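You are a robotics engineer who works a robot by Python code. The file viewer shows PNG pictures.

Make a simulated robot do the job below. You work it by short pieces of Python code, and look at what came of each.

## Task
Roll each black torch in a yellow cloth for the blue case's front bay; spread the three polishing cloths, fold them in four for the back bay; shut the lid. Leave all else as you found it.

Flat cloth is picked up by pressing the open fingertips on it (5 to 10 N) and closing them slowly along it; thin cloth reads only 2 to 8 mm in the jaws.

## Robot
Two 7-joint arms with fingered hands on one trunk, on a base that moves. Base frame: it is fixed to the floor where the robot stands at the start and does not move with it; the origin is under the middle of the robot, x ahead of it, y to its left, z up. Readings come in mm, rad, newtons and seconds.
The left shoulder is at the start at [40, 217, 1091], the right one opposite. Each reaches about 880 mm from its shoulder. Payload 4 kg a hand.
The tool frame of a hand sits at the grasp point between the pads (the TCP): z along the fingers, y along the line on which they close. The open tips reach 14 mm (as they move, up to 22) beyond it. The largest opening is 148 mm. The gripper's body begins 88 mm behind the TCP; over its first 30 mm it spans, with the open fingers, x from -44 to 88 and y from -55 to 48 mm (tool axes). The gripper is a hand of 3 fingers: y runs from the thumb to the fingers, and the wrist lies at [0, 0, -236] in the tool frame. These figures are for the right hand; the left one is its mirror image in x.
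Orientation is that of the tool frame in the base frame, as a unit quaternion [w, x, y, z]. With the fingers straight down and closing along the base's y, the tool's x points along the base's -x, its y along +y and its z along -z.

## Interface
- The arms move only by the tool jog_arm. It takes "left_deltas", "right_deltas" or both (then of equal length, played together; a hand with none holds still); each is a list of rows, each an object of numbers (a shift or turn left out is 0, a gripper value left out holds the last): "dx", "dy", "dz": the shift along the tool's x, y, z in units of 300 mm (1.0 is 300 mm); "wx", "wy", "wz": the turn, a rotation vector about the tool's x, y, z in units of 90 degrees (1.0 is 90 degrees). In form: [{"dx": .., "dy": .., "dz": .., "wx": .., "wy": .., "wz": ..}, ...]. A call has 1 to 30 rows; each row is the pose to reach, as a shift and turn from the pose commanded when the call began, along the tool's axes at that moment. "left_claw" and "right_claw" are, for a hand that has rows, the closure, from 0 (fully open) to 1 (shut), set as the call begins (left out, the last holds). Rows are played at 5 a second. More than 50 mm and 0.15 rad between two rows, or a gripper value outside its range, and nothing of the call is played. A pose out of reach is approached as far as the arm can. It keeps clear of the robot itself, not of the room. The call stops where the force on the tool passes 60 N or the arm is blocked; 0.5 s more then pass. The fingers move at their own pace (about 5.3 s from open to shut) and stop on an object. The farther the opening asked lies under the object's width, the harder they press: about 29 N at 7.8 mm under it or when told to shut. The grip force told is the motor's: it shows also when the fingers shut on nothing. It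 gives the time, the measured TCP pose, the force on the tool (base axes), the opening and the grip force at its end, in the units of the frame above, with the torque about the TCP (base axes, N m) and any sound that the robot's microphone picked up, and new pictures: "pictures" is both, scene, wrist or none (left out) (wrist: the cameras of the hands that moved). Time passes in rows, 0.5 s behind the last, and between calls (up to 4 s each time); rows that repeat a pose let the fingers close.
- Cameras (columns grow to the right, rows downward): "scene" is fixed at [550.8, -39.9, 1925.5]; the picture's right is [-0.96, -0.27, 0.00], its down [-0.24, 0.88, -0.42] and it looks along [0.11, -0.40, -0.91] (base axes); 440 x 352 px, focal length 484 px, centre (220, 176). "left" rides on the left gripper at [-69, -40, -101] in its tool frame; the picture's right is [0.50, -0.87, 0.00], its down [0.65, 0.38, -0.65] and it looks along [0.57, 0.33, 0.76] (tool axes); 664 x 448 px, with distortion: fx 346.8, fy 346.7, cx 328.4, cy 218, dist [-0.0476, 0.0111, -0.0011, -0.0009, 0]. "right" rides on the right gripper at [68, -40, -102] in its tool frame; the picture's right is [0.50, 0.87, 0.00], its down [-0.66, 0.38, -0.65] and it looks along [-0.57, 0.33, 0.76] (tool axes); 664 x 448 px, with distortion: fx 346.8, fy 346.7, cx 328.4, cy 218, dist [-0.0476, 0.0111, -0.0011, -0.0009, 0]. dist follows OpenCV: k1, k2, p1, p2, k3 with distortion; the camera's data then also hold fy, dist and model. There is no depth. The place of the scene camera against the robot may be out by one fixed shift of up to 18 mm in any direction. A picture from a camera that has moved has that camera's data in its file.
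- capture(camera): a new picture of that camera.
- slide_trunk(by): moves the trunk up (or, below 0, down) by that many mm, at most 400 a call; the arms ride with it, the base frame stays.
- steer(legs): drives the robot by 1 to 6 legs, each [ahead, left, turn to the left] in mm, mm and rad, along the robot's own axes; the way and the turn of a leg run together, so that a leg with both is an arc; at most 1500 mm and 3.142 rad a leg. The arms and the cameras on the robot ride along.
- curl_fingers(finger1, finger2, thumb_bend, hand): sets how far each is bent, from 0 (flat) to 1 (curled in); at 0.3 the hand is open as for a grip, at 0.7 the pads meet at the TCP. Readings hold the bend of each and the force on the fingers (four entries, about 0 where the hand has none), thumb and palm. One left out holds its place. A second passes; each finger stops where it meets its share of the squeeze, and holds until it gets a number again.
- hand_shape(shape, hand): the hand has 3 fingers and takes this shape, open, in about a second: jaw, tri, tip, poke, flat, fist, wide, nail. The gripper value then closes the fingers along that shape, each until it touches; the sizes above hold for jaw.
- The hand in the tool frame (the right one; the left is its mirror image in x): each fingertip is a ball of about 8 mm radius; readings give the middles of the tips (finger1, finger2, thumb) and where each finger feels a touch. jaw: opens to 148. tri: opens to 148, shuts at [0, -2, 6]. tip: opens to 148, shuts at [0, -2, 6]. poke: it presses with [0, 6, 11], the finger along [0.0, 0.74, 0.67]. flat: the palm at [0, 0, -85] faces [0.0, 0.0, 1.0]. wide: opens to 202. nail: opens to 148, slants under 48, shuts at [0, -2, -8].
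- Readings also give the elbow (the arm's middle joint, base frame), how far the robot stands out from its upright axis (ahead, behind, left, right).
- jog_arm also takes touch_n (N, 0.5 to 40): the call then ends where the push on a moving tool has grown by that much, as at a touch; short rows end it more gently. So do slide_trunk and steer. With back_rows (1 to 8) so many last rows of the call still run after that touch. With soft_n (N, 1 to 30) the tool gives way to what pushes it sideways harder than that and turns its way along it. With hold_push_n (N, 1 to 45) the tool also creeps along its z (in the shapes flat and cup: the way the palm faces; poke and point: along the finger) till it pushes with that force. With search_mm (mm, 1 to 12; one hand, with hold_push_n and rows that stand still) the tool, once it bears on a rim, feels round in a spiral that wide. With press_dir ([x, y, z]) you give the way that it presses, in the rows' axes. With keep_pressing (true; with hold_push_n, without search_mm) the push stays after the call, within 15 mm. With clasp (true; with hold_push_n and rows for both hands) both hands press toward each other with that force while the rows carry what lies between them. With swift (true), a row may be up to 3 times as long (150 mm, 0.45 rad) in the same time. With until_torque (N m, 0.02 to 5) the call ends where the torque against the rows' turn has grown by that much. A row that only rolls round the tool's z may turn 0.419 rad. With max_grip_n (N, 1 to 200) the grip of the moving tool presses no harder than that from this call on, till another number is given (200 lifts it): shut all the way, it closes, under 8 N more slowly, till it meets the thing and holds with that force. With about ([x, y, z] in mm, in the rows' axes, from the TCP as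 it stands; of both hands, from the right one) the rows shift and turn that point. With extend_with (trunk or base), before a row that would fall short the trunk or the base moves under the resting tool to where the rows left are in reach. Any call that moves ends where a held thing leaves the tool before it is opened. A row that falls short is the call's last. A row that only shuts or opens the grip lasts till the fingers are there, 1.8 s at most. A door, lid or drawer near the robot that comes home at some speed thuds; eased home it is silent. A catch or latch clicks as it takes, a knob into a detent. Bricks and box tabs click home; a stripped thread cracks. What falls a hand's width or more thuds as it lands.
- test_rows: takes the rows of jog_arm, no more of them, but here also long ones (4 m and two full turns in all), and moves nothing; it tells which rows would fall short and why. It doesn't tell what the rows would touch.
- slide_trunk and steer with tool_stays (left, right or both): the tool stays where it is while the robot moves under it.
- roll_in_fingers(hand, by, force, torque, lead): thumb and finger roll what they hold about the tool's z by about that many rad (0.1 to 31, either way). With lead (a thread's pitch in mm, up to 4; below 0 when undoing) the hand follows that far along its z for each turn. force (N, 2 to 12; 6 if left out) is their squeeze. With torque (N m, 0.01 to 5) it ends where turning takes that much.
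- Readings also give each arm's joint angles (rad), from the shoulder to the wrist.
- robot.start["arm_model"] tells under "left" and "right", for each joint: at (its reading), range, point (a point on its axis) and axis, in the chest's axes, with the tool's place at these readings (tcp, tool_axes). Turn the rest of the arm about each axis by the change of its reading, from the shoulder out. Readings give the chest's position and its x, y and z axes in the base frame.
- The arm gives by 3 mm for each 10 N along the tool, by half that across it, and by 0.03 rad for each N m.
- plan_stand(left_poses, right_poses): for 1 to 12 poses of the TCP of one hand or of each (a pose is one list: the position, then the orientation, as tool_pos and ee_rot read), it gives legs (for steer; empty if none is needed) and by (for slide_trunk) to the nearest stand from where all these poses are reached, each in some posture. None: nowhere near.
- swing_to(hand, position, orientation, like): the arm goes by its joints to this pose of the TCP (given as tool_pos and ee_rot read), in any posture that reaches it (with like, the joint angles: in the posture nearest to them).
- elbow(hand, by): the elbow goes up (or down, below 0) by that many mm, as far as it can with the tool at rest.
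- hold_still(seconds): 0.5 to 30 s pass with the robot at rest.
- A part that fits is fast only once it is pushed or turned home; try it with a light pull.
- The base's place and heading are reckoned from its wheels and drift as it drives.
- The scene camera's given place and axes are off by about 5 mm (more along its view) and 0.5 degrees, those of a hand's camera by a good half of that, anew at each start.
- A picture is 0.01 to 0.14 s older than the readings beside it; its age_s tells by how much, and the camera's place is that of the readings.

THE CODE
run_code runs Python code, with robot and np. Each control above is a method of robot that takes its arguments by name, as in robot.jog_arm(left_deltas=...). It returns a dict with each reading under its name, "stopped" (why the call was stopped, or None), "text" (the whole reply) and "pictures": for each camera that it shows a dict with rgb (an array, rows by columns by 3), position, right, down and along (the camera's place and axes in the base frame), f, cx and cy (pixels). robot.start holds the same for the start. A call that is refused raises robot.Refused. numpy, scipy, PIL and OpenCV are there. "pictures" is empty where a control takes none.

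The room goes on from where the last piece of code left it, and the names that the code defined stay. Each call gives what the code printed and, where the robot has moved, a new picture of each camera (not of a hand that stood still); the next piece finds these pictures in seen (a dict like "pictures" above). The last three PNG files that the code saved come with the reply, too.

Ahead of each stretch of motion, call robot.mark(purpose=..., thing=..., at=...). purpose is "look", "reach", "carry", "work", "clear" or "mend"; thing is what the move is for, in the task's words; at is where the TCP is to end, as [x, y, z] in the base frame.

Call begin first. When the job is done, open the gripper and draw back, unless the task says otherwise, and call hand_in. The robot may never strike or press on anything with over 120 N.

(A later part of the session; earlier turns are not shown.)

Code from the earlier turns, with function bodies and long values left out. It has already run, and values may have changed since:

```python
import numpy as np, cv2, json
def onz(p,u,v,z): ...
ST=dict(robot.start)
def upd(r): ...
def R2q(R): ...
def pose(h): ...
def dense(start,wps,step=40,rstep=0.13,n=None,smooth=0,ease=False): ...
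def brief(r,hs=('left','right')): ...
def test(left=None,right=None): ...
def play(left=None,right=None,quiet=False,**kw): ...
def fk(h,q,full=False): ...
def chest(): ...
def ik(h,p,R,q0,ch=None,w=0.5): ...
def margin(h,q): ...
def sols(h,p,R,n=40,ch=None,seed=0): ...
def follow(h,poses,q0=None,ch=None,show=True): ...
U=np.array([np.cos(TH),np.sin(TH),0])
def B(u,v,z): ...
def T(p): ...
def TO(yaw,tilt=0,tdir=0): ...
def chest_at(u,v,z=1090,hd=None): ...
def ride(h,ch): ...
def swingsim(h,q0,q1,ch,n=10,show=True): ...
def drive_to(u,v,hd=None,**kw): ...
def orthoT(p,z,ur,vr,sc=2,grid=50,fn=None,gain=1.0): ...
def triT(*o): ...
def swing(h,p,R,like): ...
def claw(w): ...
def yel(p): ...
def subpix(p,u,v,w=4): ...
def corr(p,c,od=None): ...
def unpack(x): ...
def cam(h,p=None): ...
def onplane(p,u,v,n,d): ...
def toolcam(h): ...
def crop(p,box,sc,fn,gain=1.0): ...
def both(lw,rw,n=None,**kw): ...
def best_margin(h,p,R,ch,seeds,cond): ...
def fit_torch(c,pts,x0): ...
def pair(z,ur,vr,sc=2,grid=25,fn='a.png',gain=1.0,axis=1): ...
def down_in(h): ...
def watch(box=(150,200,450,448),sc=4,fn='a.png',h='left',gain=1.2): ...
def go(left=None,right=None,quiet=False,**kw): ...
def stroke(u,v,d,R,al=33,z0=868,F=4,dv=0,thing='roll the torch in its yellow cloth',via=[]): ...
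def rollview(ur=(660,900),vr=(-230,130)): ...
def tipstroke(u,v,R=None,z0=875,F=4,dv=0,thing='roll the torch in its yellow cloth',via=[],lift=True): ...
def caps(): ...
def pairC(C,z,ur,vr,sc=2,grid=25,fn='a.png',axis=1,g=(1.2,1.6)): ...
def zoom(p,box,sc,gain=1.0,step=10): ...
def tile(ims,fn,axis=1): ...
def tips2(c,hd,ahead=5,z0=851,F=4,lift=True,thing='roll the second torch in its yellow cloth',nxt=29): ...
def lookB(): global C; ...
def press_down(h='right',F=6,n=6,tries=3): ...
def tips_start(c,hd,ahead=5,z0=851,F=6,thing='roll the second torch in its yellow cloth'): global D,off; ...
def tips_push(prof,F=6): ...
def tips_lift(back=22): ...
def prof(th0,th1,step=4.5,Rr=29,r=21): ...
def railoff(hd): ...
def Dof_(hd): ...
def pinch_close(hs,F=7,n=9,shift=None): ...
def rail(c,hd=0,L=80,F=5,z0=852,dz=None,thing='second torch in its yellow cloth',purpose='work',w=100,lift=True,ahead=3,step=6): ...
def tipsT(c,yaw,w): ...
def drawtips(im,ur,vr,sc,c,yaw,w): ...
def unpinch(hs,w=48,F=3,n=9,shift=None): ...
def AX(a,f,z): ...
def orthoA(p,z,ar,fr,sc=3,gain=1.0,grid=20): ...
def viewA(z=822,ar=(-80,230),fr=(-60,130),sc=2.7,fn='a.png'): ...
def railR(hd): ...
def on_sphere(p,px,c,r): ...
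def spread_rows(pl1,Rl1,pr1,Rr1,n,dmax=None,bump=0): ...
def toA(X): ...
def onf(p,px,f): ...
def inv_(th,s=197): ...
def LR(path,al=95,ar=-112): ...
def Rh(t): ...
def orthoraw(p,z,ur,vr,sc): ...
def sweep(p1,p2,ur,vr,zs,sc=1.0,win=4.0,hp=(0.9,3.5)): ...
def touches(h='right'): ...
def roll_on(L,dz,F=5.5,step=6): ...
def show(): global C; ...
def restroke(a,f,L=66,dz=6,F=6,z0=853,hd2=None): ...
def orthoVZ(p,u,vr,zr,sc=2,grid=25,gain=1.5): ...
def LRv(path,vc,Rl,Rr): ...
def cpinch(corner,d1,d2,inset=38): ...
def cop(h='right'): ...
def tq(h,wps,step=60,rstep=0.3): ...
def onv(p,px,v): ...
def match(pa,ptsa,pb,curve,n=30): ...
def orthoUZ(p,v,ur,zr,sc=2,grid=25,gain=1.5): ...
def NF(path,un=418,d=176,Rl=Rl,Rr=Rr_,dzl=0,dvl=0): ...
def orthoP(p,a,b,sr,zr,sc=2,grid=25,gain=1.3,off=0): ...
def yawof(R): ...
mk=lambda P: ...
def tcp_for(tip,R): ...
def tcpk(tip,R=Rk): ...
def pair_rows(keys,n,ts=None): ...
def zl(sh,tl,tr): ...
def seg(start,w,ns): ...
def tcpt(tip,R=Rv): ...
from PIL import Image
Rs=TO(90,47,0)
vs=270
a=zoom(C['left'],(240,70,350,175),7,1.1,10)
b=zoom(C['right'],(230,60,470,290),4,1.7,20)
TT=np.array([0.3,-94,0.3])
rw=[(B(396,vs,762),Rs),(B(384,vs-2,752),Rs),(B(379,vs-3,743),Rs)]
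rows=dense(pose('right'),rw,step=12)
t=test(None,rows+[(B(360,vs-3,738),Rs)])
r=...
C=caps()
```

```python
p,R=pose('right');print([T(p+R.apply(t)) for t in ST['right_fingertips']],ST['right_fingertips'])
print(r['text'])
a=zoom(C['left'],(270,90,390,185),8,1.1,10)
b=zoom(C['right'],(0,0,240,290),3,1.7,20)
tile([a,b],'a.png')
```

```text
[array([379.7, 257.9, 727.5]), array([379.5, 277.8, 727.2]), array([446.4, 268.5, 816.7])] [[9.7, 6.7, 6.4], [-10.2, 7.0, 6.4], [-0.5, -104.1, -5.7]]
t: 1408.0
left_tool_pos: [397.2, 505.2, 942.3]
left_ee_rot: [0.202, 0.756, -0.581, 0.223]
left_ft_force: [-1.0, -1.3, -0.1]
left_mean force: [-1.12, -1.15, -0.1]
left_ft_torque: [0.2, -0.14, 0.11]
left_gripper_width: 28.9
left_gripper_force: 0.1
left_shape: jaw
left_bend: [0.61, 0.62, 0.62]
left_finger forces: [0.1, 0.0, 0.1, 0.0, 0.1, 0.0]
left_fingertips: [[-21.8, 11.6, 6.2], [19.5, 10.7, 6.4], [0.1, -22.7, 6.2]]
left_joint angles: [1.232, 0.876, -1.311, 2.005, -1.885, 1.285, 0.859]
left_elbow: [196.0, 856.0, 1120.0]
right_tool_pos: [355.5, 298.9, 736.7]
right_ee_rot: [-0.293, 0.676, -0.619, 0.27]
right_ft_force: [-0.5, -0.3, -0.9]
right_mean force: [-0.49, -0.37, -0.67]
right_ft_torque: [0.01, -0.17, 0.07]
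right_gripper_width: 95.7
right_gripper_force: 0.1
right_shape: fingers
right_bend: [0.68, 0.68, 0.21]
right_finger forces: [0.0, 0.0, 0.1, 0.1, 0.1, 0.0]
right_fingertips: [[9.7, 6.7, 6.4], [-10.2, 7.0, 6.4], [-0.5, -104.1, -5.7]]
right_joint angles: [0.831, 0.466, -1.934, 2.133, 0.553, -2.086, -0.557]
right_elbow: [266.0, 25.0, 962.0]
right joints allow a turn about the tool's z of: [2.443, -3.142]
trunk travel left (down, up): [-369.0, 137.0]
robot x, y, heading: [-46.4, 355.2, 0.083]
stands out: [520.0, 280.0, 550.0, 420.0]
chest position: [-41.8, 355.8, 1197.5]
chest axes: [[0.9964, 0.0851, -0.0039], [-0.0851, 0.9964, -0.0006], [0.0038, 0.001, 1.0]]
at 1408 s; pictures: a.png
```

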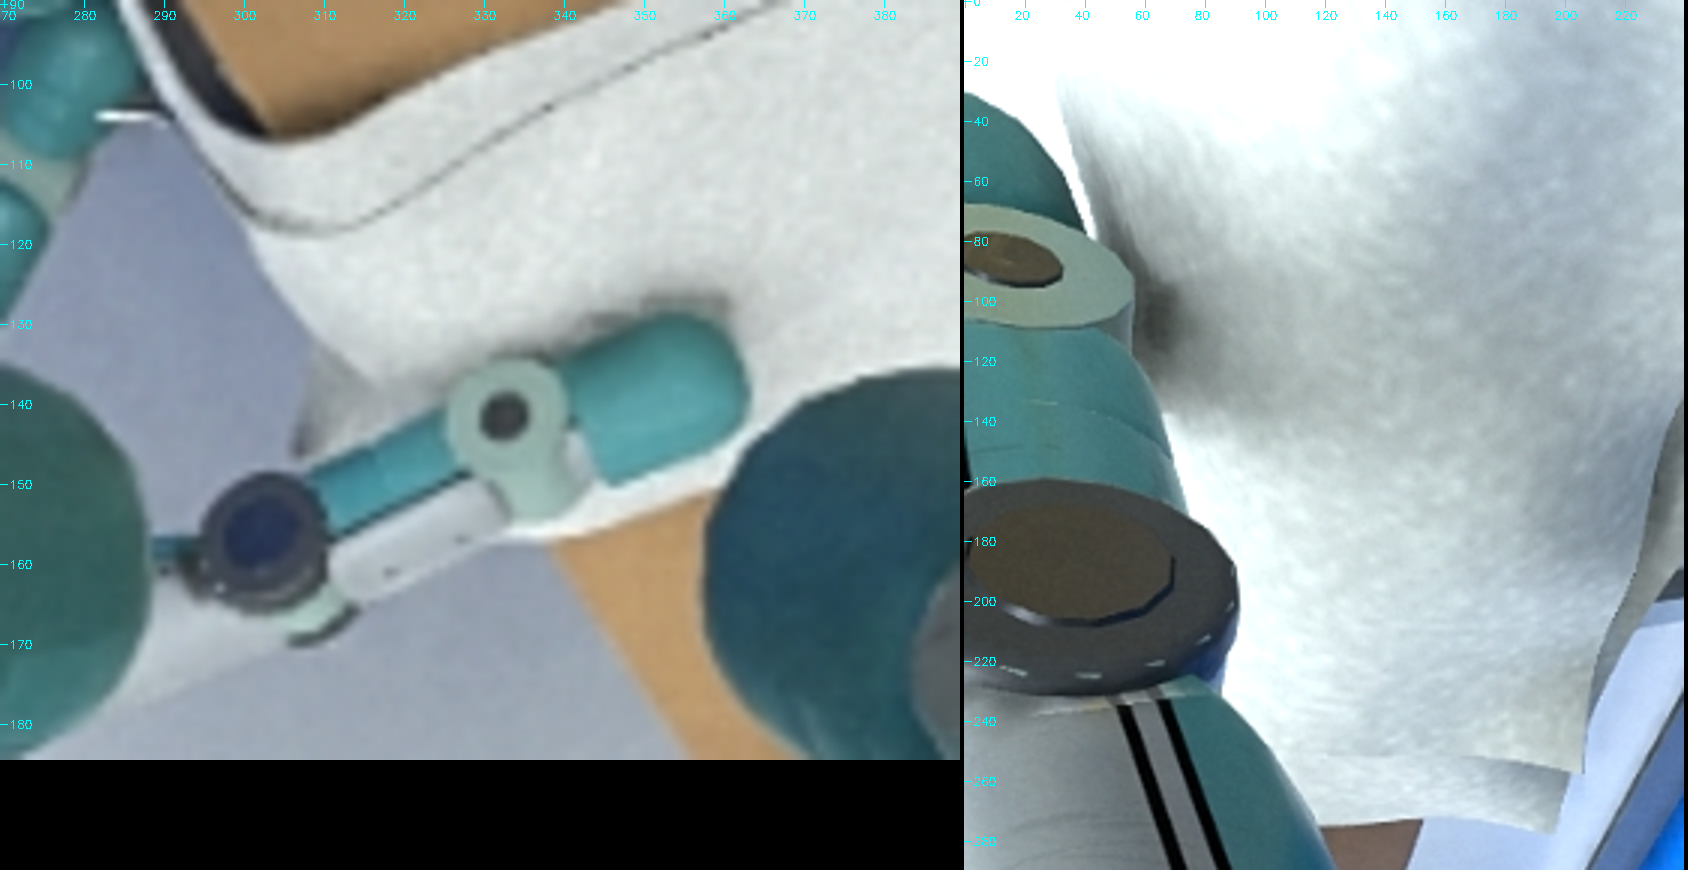

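```python
TT=np.array([-0.5,-104.1,-5.7]);R41=TO(90,41,0)
tt=lambda tip,R:(B(*tip)-R.apply(TT),R)
rows=dense(pose('right'),[tt((446,268,811),R41)],step=6,rstep=.05)
t=test(None,rows+[tt((428,268,808),R41)])
if 'every row' in t['text']:
    r=go(right=rows)
    r=play(right=[pose('right')]*3,hold_push_n=3,press_dir=down_in('right'))
    p,R=pose('right');print(T(p+R.apply(ST['right_fingertips'][2])))
    r=play(right=dense((p,R),[(p-U*19,R)],step=4),hold_push_n=3,press_dir=down_in('right'))
    p,R=pose('right');print(T(p+R.apply(ST['right_fingertips'][2])))
C=caps()
a=orthoT(C['left'],803,(340,660),(150,380),3,20,None,1.2)
b=orthoUZ(C['left'],325,(330,480),(720,860),4,10,1.2)
tile([a,b],'a.png')
```

```text
every row is in reach
right fingertips at the last pose, as now bent (base frame): [[329.0, 287.0, 727.0], [328.0, 307.0, 727.0], [402.0, 303.0, 808.0]]
t 1408.9 stopped None
right pos [347.1 298.7 738.7] z [0.66, 0.06, -0.75] y [-0.75, -0.06, -0.66] F [-0.3, -0.4, -0.8] w 96.5 gf 0.1 ff [0.0, 0.0, 0.0, 0.0, 0.1, 0.0] q [0.853, 0.48, -1.897, 2.175, 0.667, -2.058, -0.588] elb [271.0, 21.0, 970.0]
  > right joints allow a turn about the tool's z of: [2.967, -2.967]
t 1410.0 stopped None
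right pos [346.5 298.3 734.6] z [0.66, 0.06, -0.75] y [-0.75, -0.06, -0.66] F [0.3, -1.1, -0.9] w 96.7 gf 0.0 ff [0.0, 0.0, 0.1, 0.0, 0.0, 0.1] q [0.85, 0.478, -1.904, 2.164, 0.653, -2.047, -0.59] elb [270.0, 21.0, 968.0]
  > right joints allow a turn about the tool's z of: [2.967, -2.967]
[445.3 267.8 808.7]
t 1411.4 stopped None
right pos [328.  296.9 730.5] z [0.66, 0.06, -0.75] y [-0.75, -0.06, -0.66] F [0.6, -0.7, 1.4] w 99.8 gf 0.0 ff [0.1, 0.0, 0.0, 0.0, 0.0, 0.0] q [0.799, 0.478, -1.908, 2.185, 0.63, -2.101, -0.562] elb [258.0, 20.0, 956.0]
  > right joints allow a turn about the tool's z of: [2.443, -3.142]
[427.3 268.  809.5]
at 1412 s; pictures: scene, right, a.png
```

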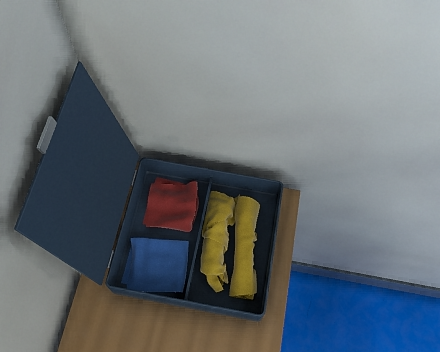

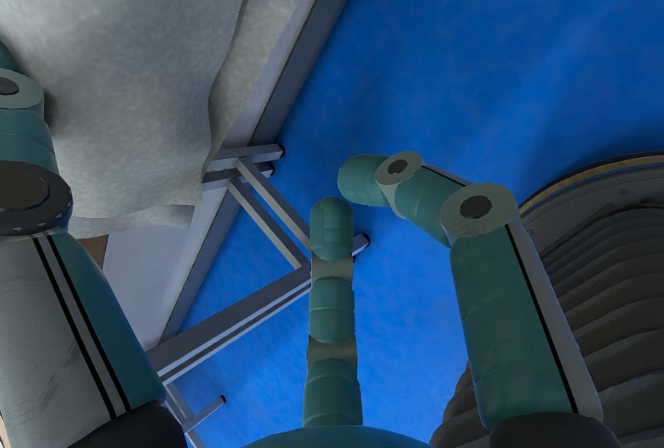

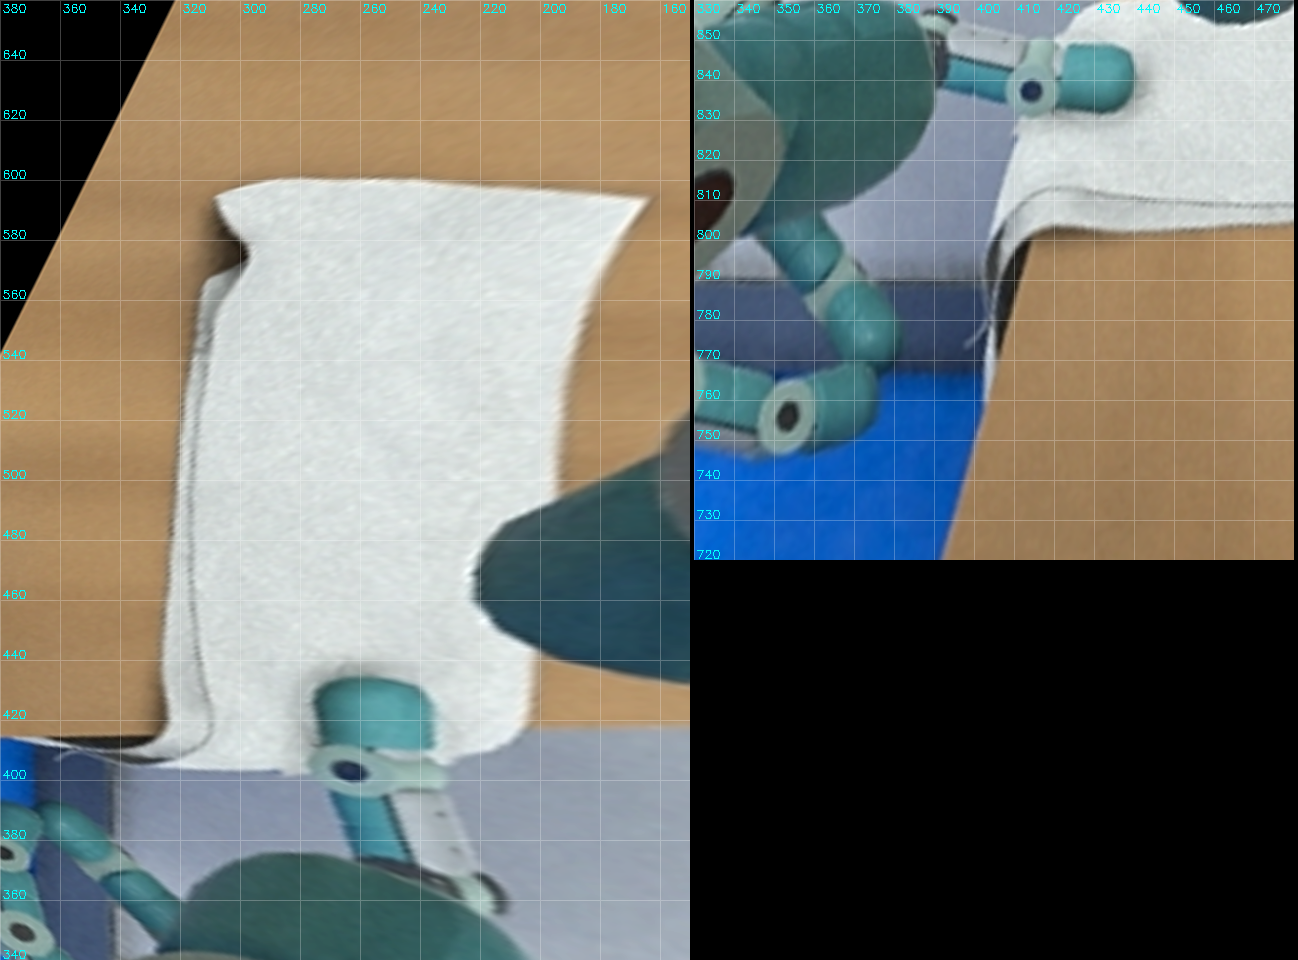

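```python
a=zoom(C['left'],(255,50,345,140),8,1.2,10)
b=zoom(C['right'],(60,0,360,300),3,1.9,20)
tile([a,b],'a.png')
for (x,y) in [(189,227),(201,205),(208,160),(225,125),(260,70),(290,20)]:
    o=T(C['right']['position']);
    X=onz(C['right'],x,y,748);X=T(X) if abs(X[1]-300)>1e9 else X
    print((x,y),np.round(T(onz(C['right'],x,y,745))),np.round(T(onz(C['right'],x,y,755))),np.round(T(onz(C['right'],x,y,765))))
```

```text
(189, 227) [396. 328. 745.] [387. 313. 755.] [378. 298. 765.]
(201, 205) [395. 310. 745.] [386. 298. 755.] [377. 285. 765.]
(208, 160) [401. 289. 745.] [391. 279. 755.] [381. 268. 765.]
(225, 125) [400. 270. 745.] [390. 262. 755.] [380. 253. 765.]
(260, 70) [395. 243. 745.] [386. 238. 755.] [377. 232. 765.]
(290, 20) [392. 223. 745.] [383. 221. 755.] [374. 218. 765.]
at 1412 s; pictures: a.png
```

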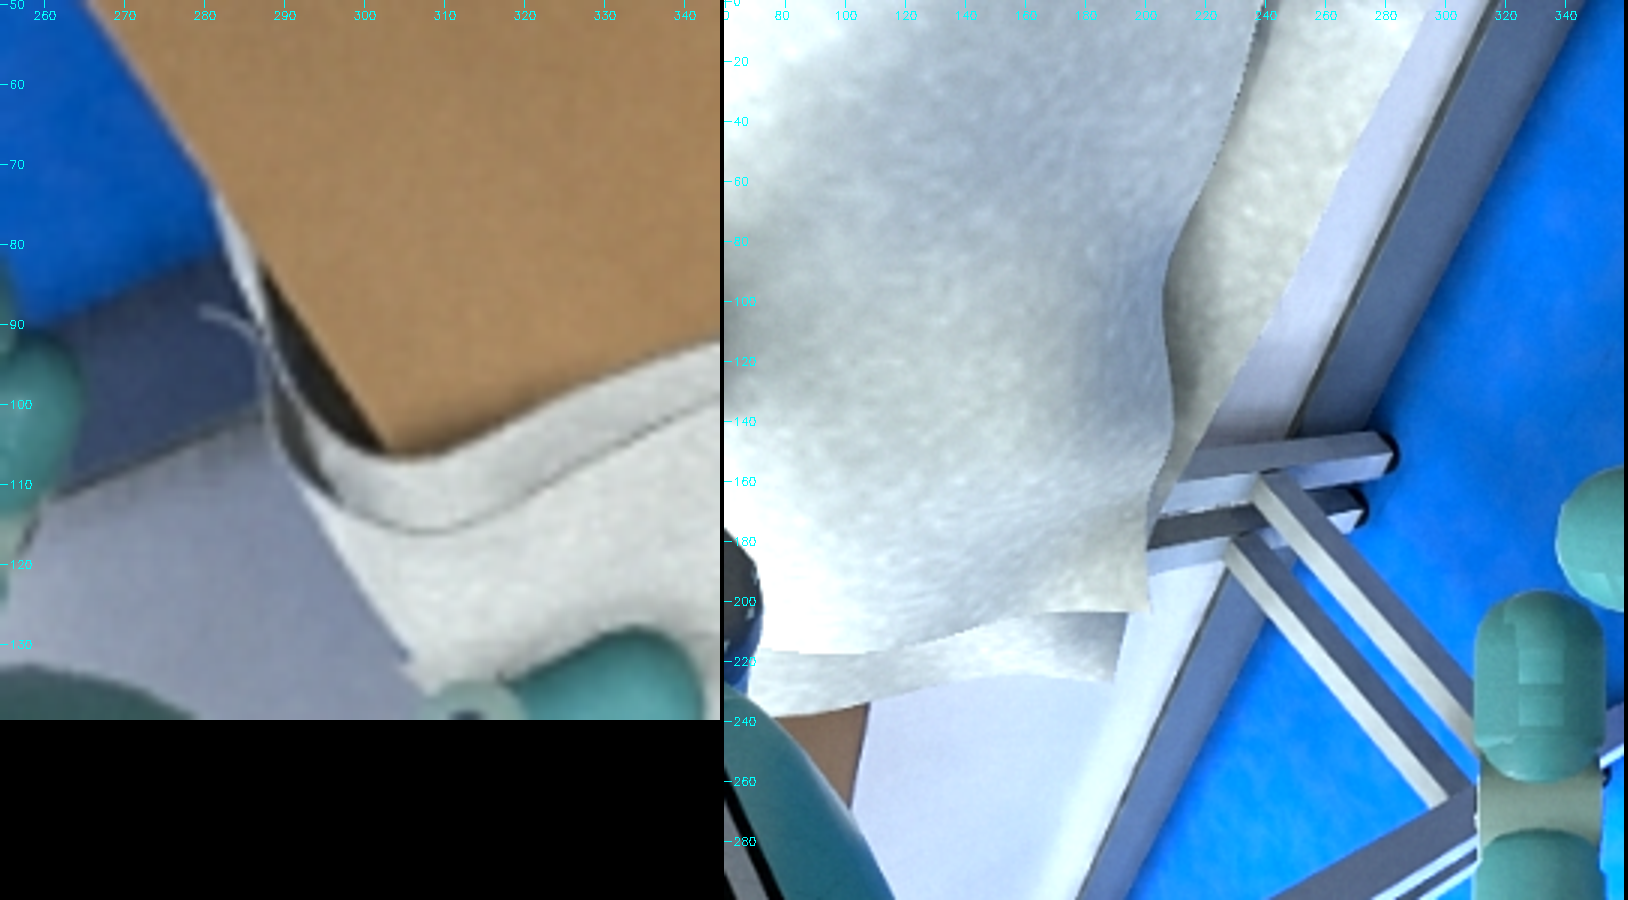

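```python
vs=268;R48=TO(90,48,0)
rw=[(B(353,vs,738),TO(90,45,0)),(B(380,vs,736),R48),(B(424,vs,736),R48),(B(423,vs,746),R48),(B(408,vs,753),R48),(B(394,vs,765),R48)]
rows=dense(pose('right'),rw,step=10)
t=test(None,rows)
if 'every row' in t['text']:
    robot.mark(purpose='reach',thing='white polishing cloth',at=B(394,vs,765).tolist())
    r=go(right=rows)
C=caps()
a=zoom(C['left'],(220,50,360,175),6,1.1,10)
b=zoom(C['right'],(130,0,480,300),2.5,1.7,20)
tile([a,b],'a.png')
```

```text
every row is in reach
right fingertips at the last pose, as now bent (base frame): [[371.0, 290.0, 755.0], [370.0, 310.0, 755.0], [436.0, 306.0, 850.0]]
t 1417.0 stopped None
right pos [369.6 299.9 764.7] z [0.73, 0.06, -0.68] y [-0.67, -0.06, -0.74] F [0.1, -0.6, -1.0] w 97.2 gf 0.0 ff [0.0, 0.0, 0.0, 0.1, 0.0, 0.1] q [0.531, 0.511, -1.47, 2.189, 0.422, -2.023, -1.011] elb [196.0, 5.0, 913.0]
  > right joints allow a turn about the tool's z of: [1.92, -3.142]
at 1417 s; pictures: scene, right, a.png
```

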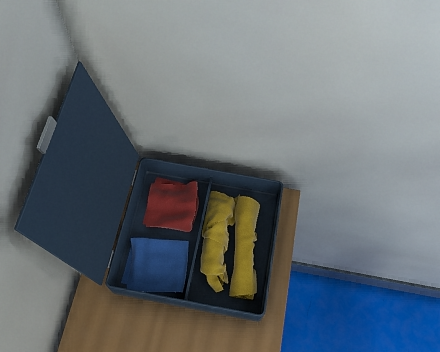

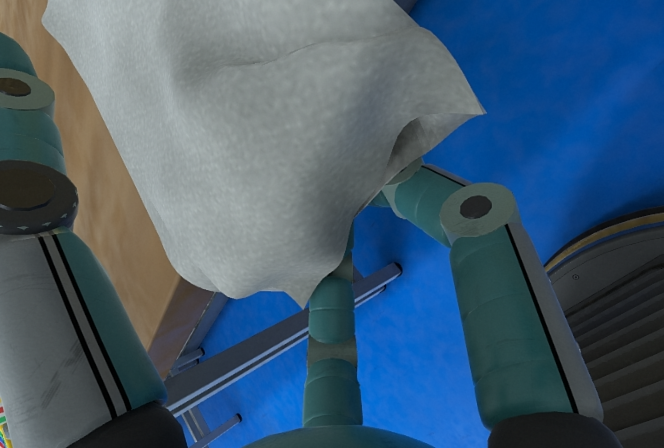

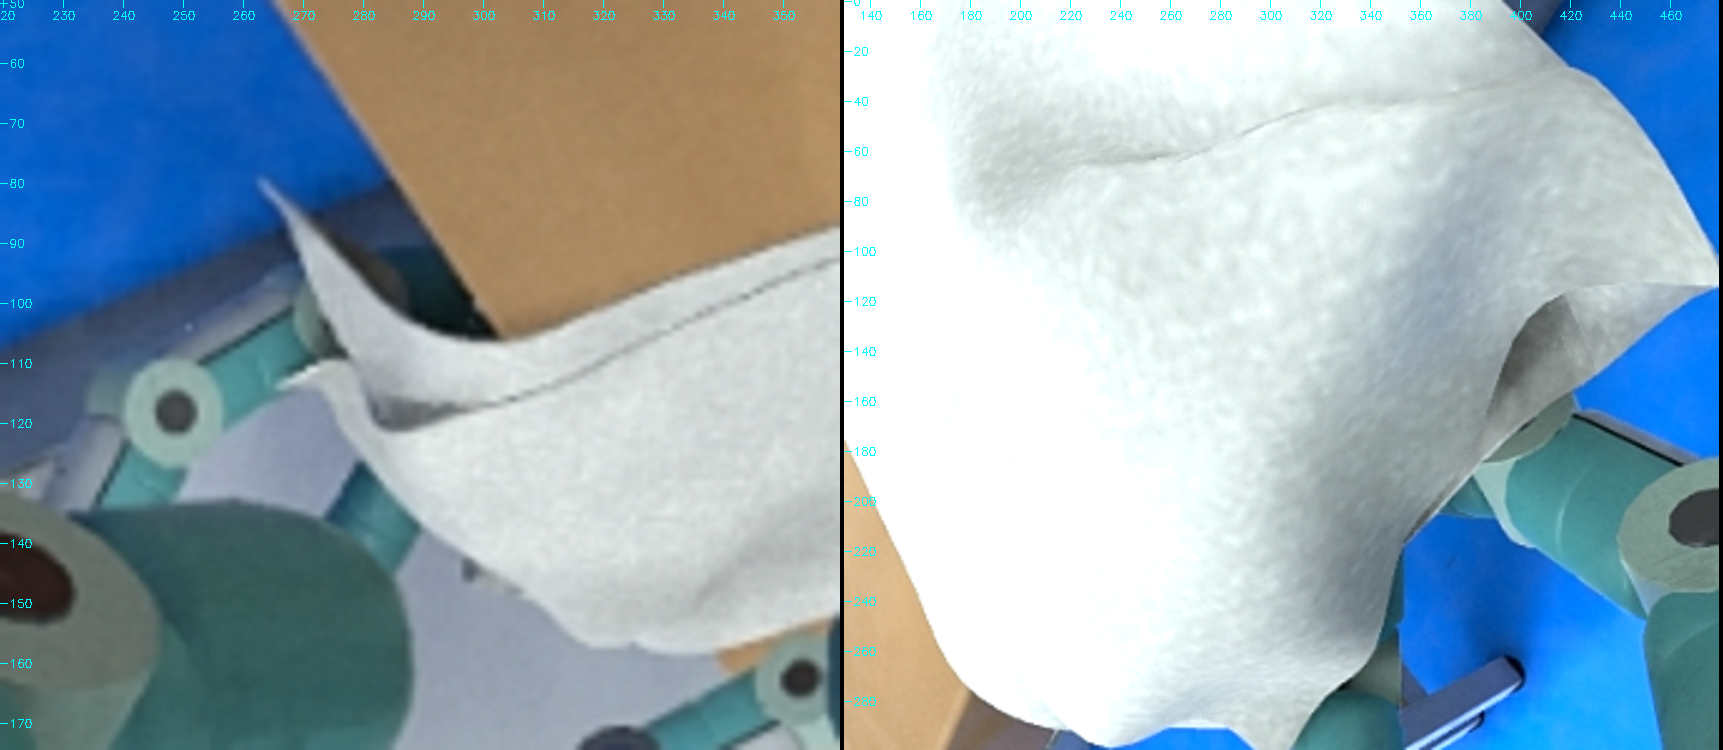

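```python
rw=[(B(383,vs,782),R48),(B(379,vs,800),R48),(B(379,vs,812),R48)]
rows=dense(pose('right'),rw,step=10)
robot.mark(purpose='reach',thing='white polishing cloth',at=B(379,vs,812).tolist())
r=go(right=rows)
C=caps()
a=zoom(C['left'],(220,50,360,195),5,1.1,10)
b=zoom(C['right'],(130,0,520,340),2.2,1.5,20)
tile([a,b],'a.png')
```

```text
t 1418.7 stopped None
right pos [354.9 300.1 811.6] z [0.74, 0.06, -0.67] y [-0.67, -0.06, -0.74] F [-0.6, -0.6, -0.8] w 97.2 gf 0.1 ff [0.0, 0.0, 0.1, 0.1, 0.1, 0.0] q [0.475, 0.48, -1.356, 2.347, 0.545, -2.253, -1.019] elb [183.0, 14.0, 901.0]
  > right joints allow a turn about the tool's z of: [1.92, -3.316]
at 1419 s; pictures: scene, right, a.png
```

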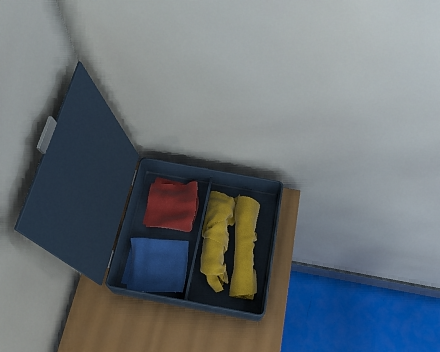

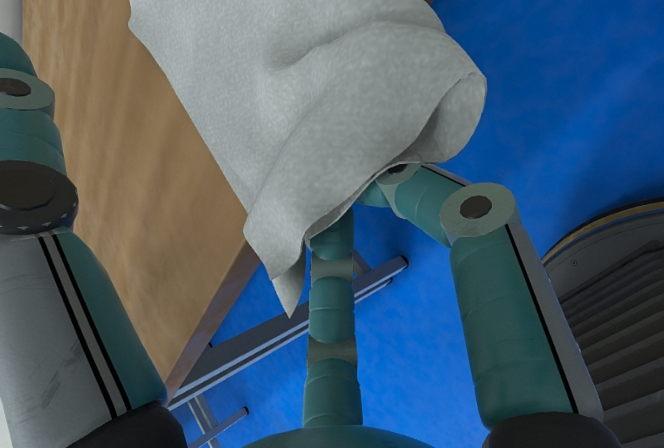

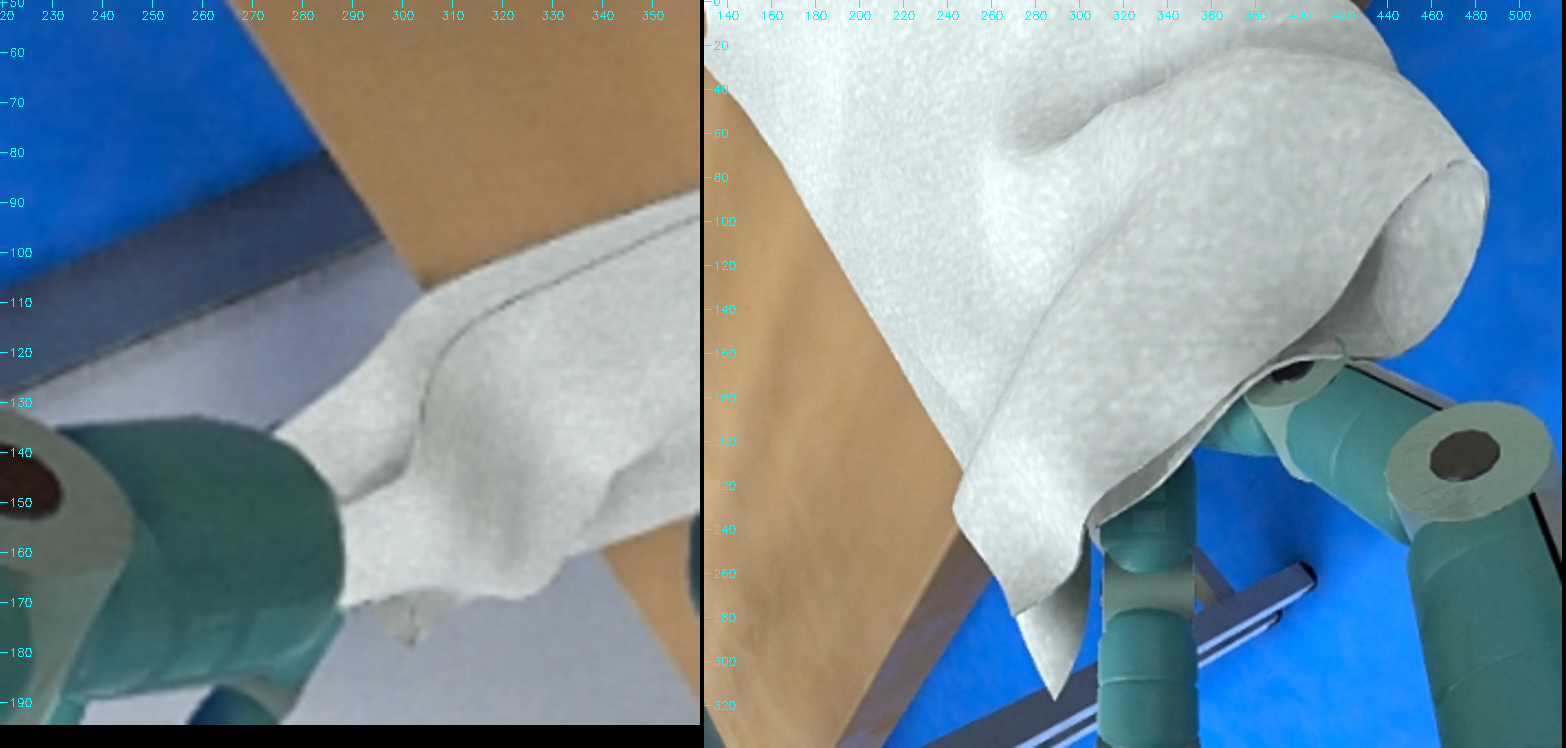

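```python
robot.mark(purpose='reach',thing='white polishing cloth',at=pose('right')[0].tolist())
r=upd(robot.curl_fingers(finger1=.72,finger2=.72,thumb_bend=.80,hand='right'))
print(ST['right_fingertips'],ST['right_finger forces'],ST['right_bend'])
r=upd(robot.hold_still(seconds=1.5))
print(ST['right_fingertips'],ST['right_finger forces'],ST['right_bend'])
C=caps()
a=zoom(C['left'],(220,50,360,195),5,1.1,10)
b=zoom(C['right'],(130,0,520,340),2.2,1.5,20)
tile([a,b],'a.png')
```

```text
[[6.2, 8.5, 6.1], [-6.4, 7.7, 5.9], [0.5, -7.0, 4.1]] [0.1, 0.0, 0.0, 0.1, 0.0, 0.1] [0.69, 0.7, 0.69]
[[6.1, 8.6, 5.9], [-7.6, 8.5, 4.6], [0.6, -6.1, 4.3]] [0.0, 0.0, 0.0, 0.1, 0.1, 0.0] [0.69, 0.69, 0.69]
at 1422 s; pictures: scene, right, a.png
```

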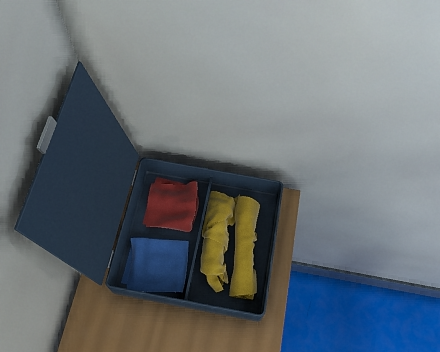

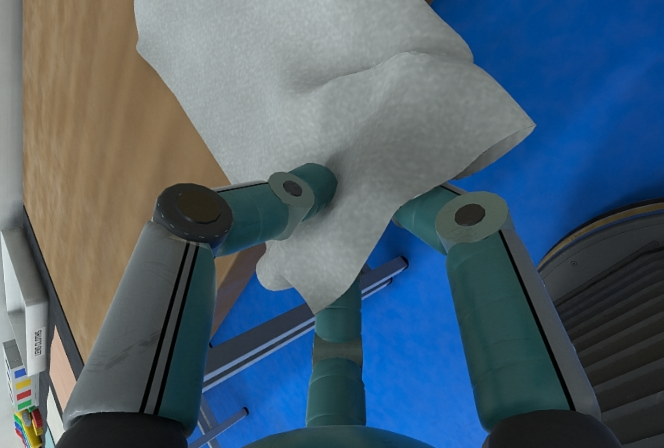

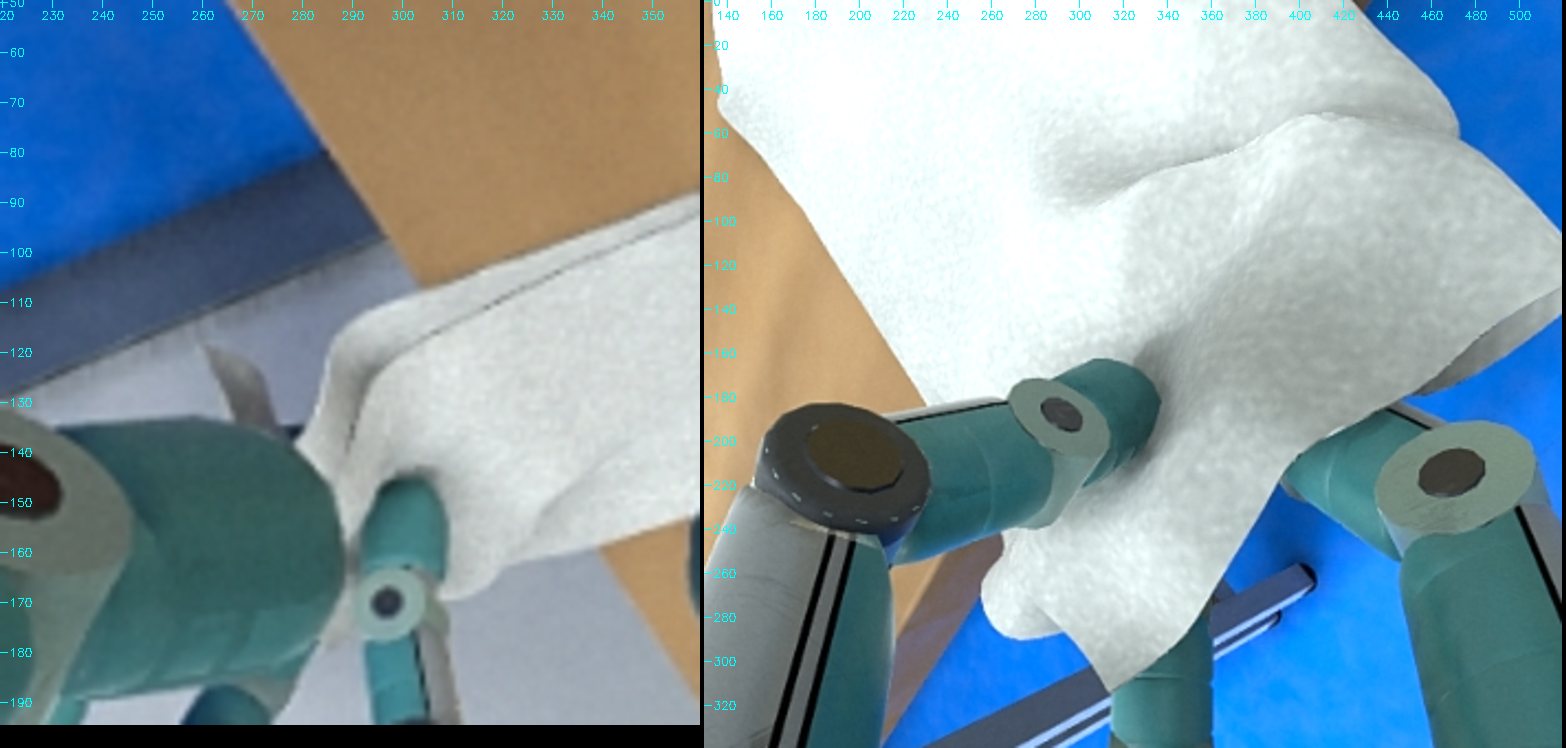

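```python
vs=266
rw=[(B(378,vs,838),TO(90,40,0)),(B(366,vs,880),TO(90,22,0)),(B(350,vs,914),TO(90,6,0))]
rows=dense(pose('right'),rw,step=12,rstep=.08,smooth=1)
t=test(None,rows)
if 'every row' in t['text']:
    robot.mark(purpose='work',thing='white polishing cloth',at=B(350,vs,914).tolist())
    r=go(right=rows)
C=caps()
a=orthoT(C['left'],803,(340,660),(150,380),3,20,None,1.2)
b=orthoUZ(C['left'],315,(300,560),(740,960),3,20,1.2)
tile([a,b],'a.png');Image.fromarray(C['left']['rgb']).save('l.png')
```

```text
every row is in reach
right fingertips at the last pose, as now bent (base frame): [[318.0, 288.0, 907.0], [318.0, 301.0, 908.0], [332.0, 296.0, 910.0]]
t 1425.1 stopped None
right pos [325.3 295.6 914.6] z [0.11, 0.01, -0.99] y [-0.99, -0.08, -0.11] F [0.4, -0.4, -0.2] w 1.6 gf 0.0 ff [0.0, 0.0, 0.0, 0.0, 0.0, 0.0] q [1.398, 0.51, -1.553, 2.313, 1.981, -2.021, -0.674] elb [352.0, 19.0, 1141.0]
  > right joints allow a turn about the tool's z of: [3.84, -2.793]
at 1425 s; pictures: scene, right, a.png, l.png
```

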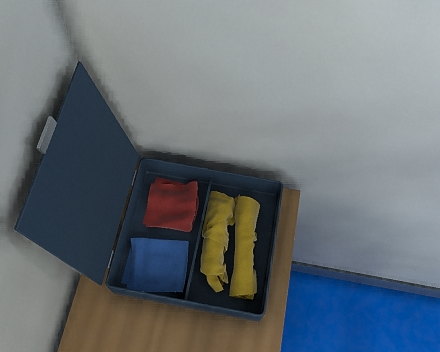

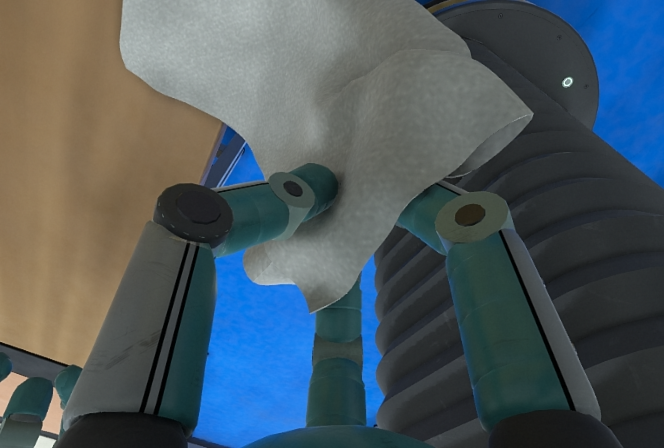

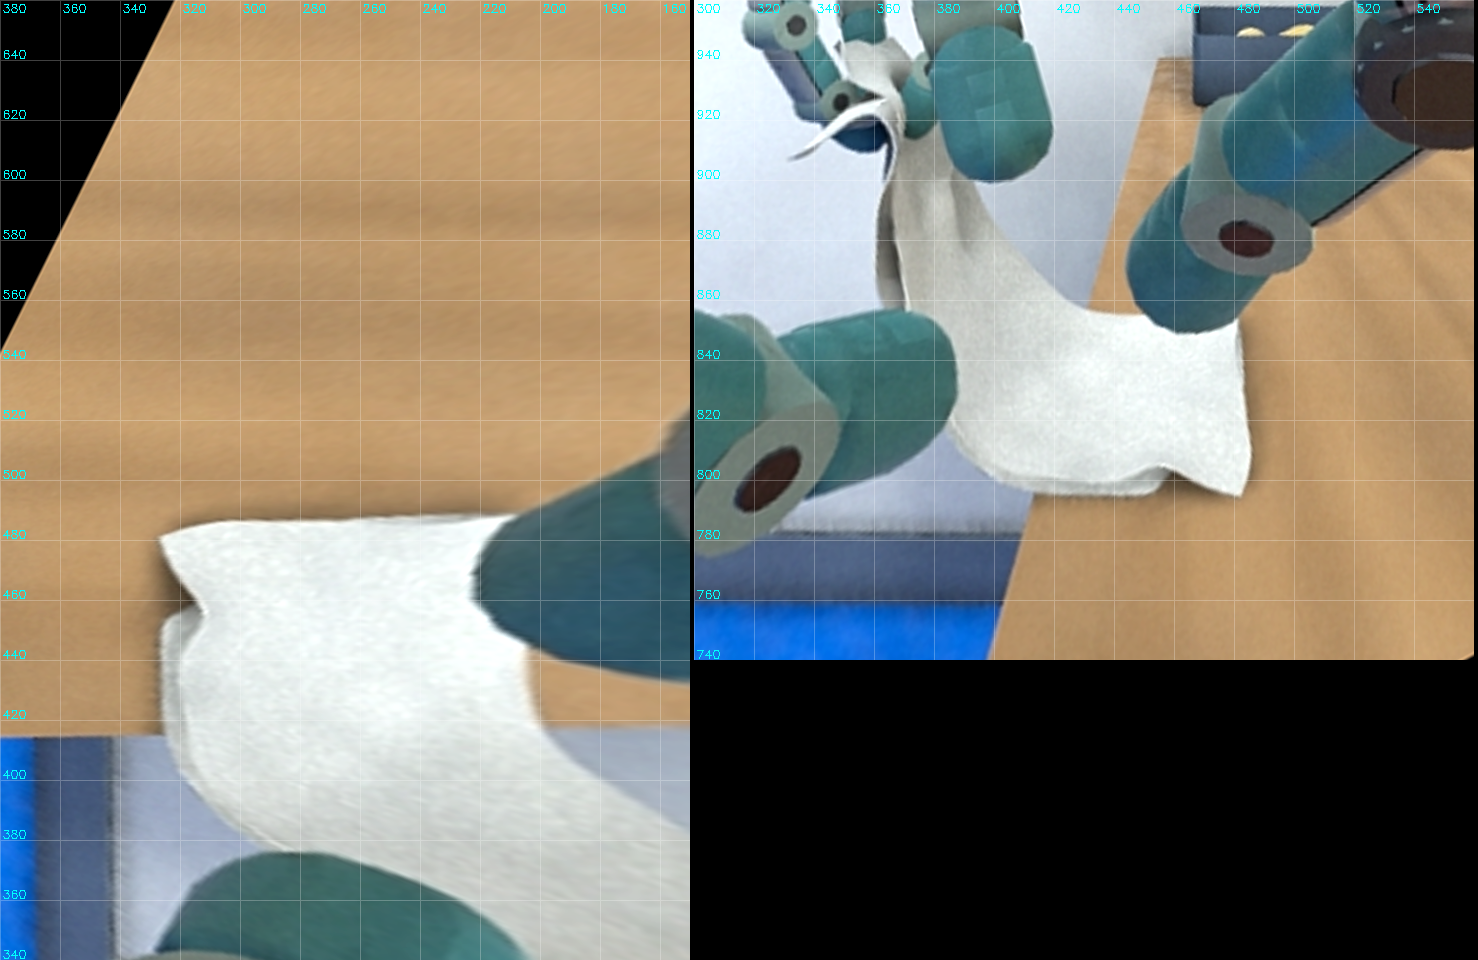

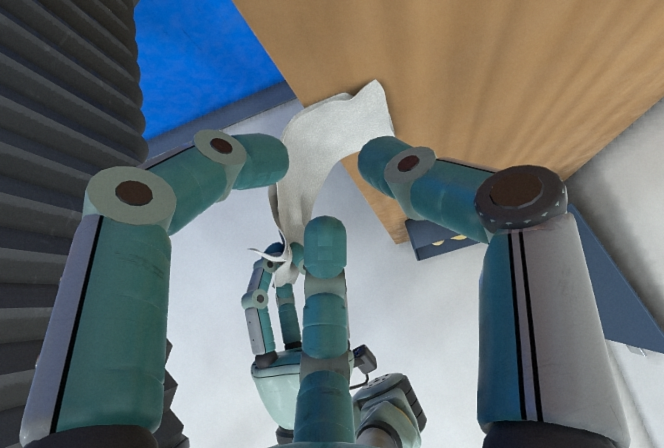

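```python
for tl in (42,36,30):
  for (u,z) in ((466,822),(486,822),(480,850)):
    print(tl,u,z,tq('right',[(B(400,vs,905),TO(90,15,180)),(B(u,vs,z),TO(90,tl,180))]))
a=zoom(C['left'],(225,60,410,300),4,1.1,10)
b=zoom(C['right'],(200,60,560,340),2.5,1.6,20)
tile([a,b],'a.png')
print(triT((C['left'],248,249),(C['right'],245,262)),triT((C['left'],276,287),(C['right'],310,312)),triT((C['left'],276,287),(C['right'],533,116)))
```

```text
42 466 822 every row is in reach
42 486 822 right hand would fall short: row 4 (row 4: the arm is stretched; short by 11.0 mm and 0.035 rad; the last pose is in reach with the trunk moved by -100.0 mm; with extend_with the robot looks for a place from which the rows are in reach)
42 480 850 every row is in reach
36 466 822 every row is in reach
36 486 822 every row is in reach
36 480 850 every row is in reach
30 466 822 every row is in reach
30 486 822 every row is in reach
30 480 850 every row is in reach
(array([352.1, 332.2, 908.2]), [12.0, 12.0]) (array([339.8, 292.1, 943.9]), [1.2, 1.2]) (array([312.2, 205.6, 927.5]), [7.6, 7.6])
at 1425 s; pictures: scene, a.png
```

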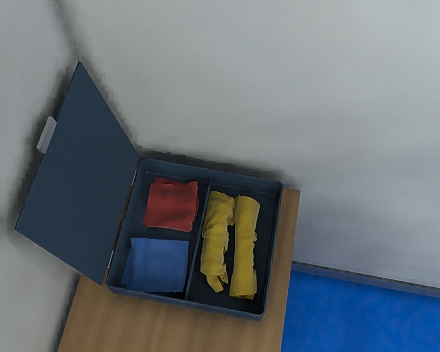

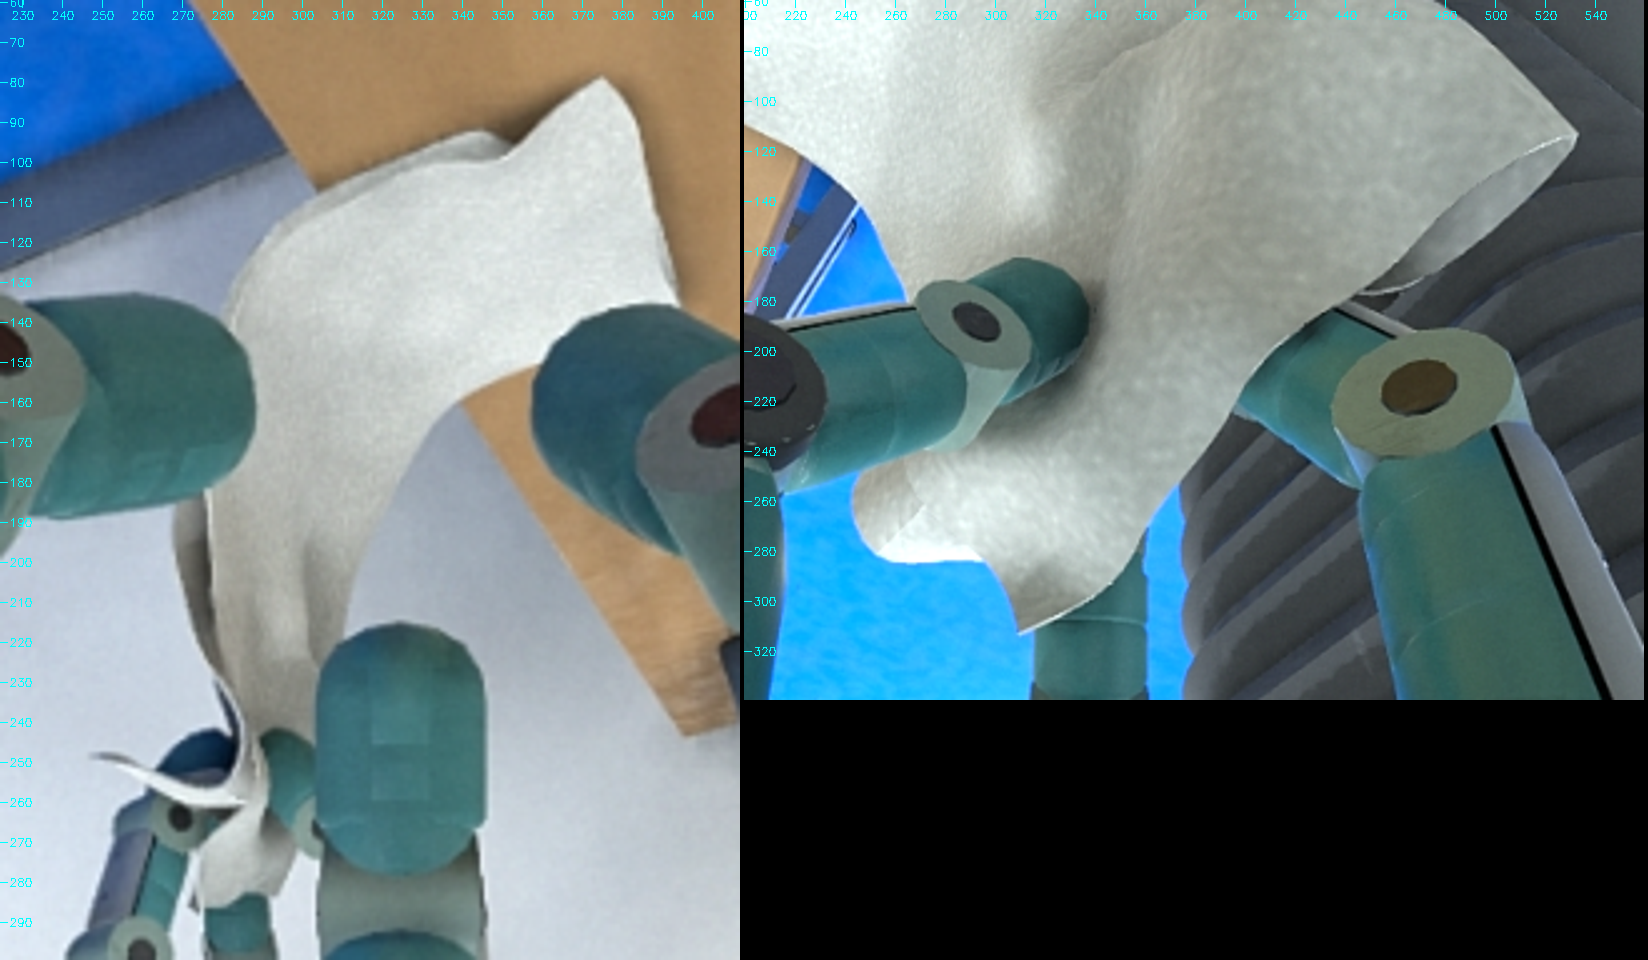

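```python
vs=268
rw=[(B(382,vs,909),TO(90,8,180)),(B(414,vs,891),TO(90,22,180)),(B(438,vs,868),TO(90,33,180)),(B(450,vs,848),TO(90,38,180))]
rows=dense(pose('right'),rw,step=12,rstep=.08,smooth=1)
t=test(None,rows)
if 'every row' in t['text']:
    robot.mark(purpose='work',thing='white polishing cloth',at=B(450,vs,848).tolist())
    r=go(right=rows)
C=caps()
a=orthoT(C['left'],803,(340,560),(150,380),3,20,None,1.2)
b=orthoUZ(C['left'],315,(330,530),(750,910),4,20,1.2)
tile([a,b],'a.png');Image.fromarray(C['left']['rgb']).save('l.png')
```

```text
every row is in reach
right fingertips at the last pose, as now bent (base frame): [[416.0, 298.0, 848.0], [415.0, 311.0, 849.0], [428.0, 305.0, 840.0]]
t 1427.9 stopped None
right pos [426.7 305.3 847.5] z [-0.61, -0.05, -0.79] y [-0.79, -0.07, 0.61] F [1.1, 1.3, 0.9] w 1.6 gf 0.0 ff [0.1, 0.0, 0.0, 0.0, 0.0, 0.0] q [1.29, 0.192, -1.562, 0.935, 2.702, -2.347, -1.487] elb [364.0, 132.0, 1098.0]
  > right joints allow a turn about the tool's z of: [4.712, -1.92]
at 1428 s; pictures: scene, right, a.png, l.png
```

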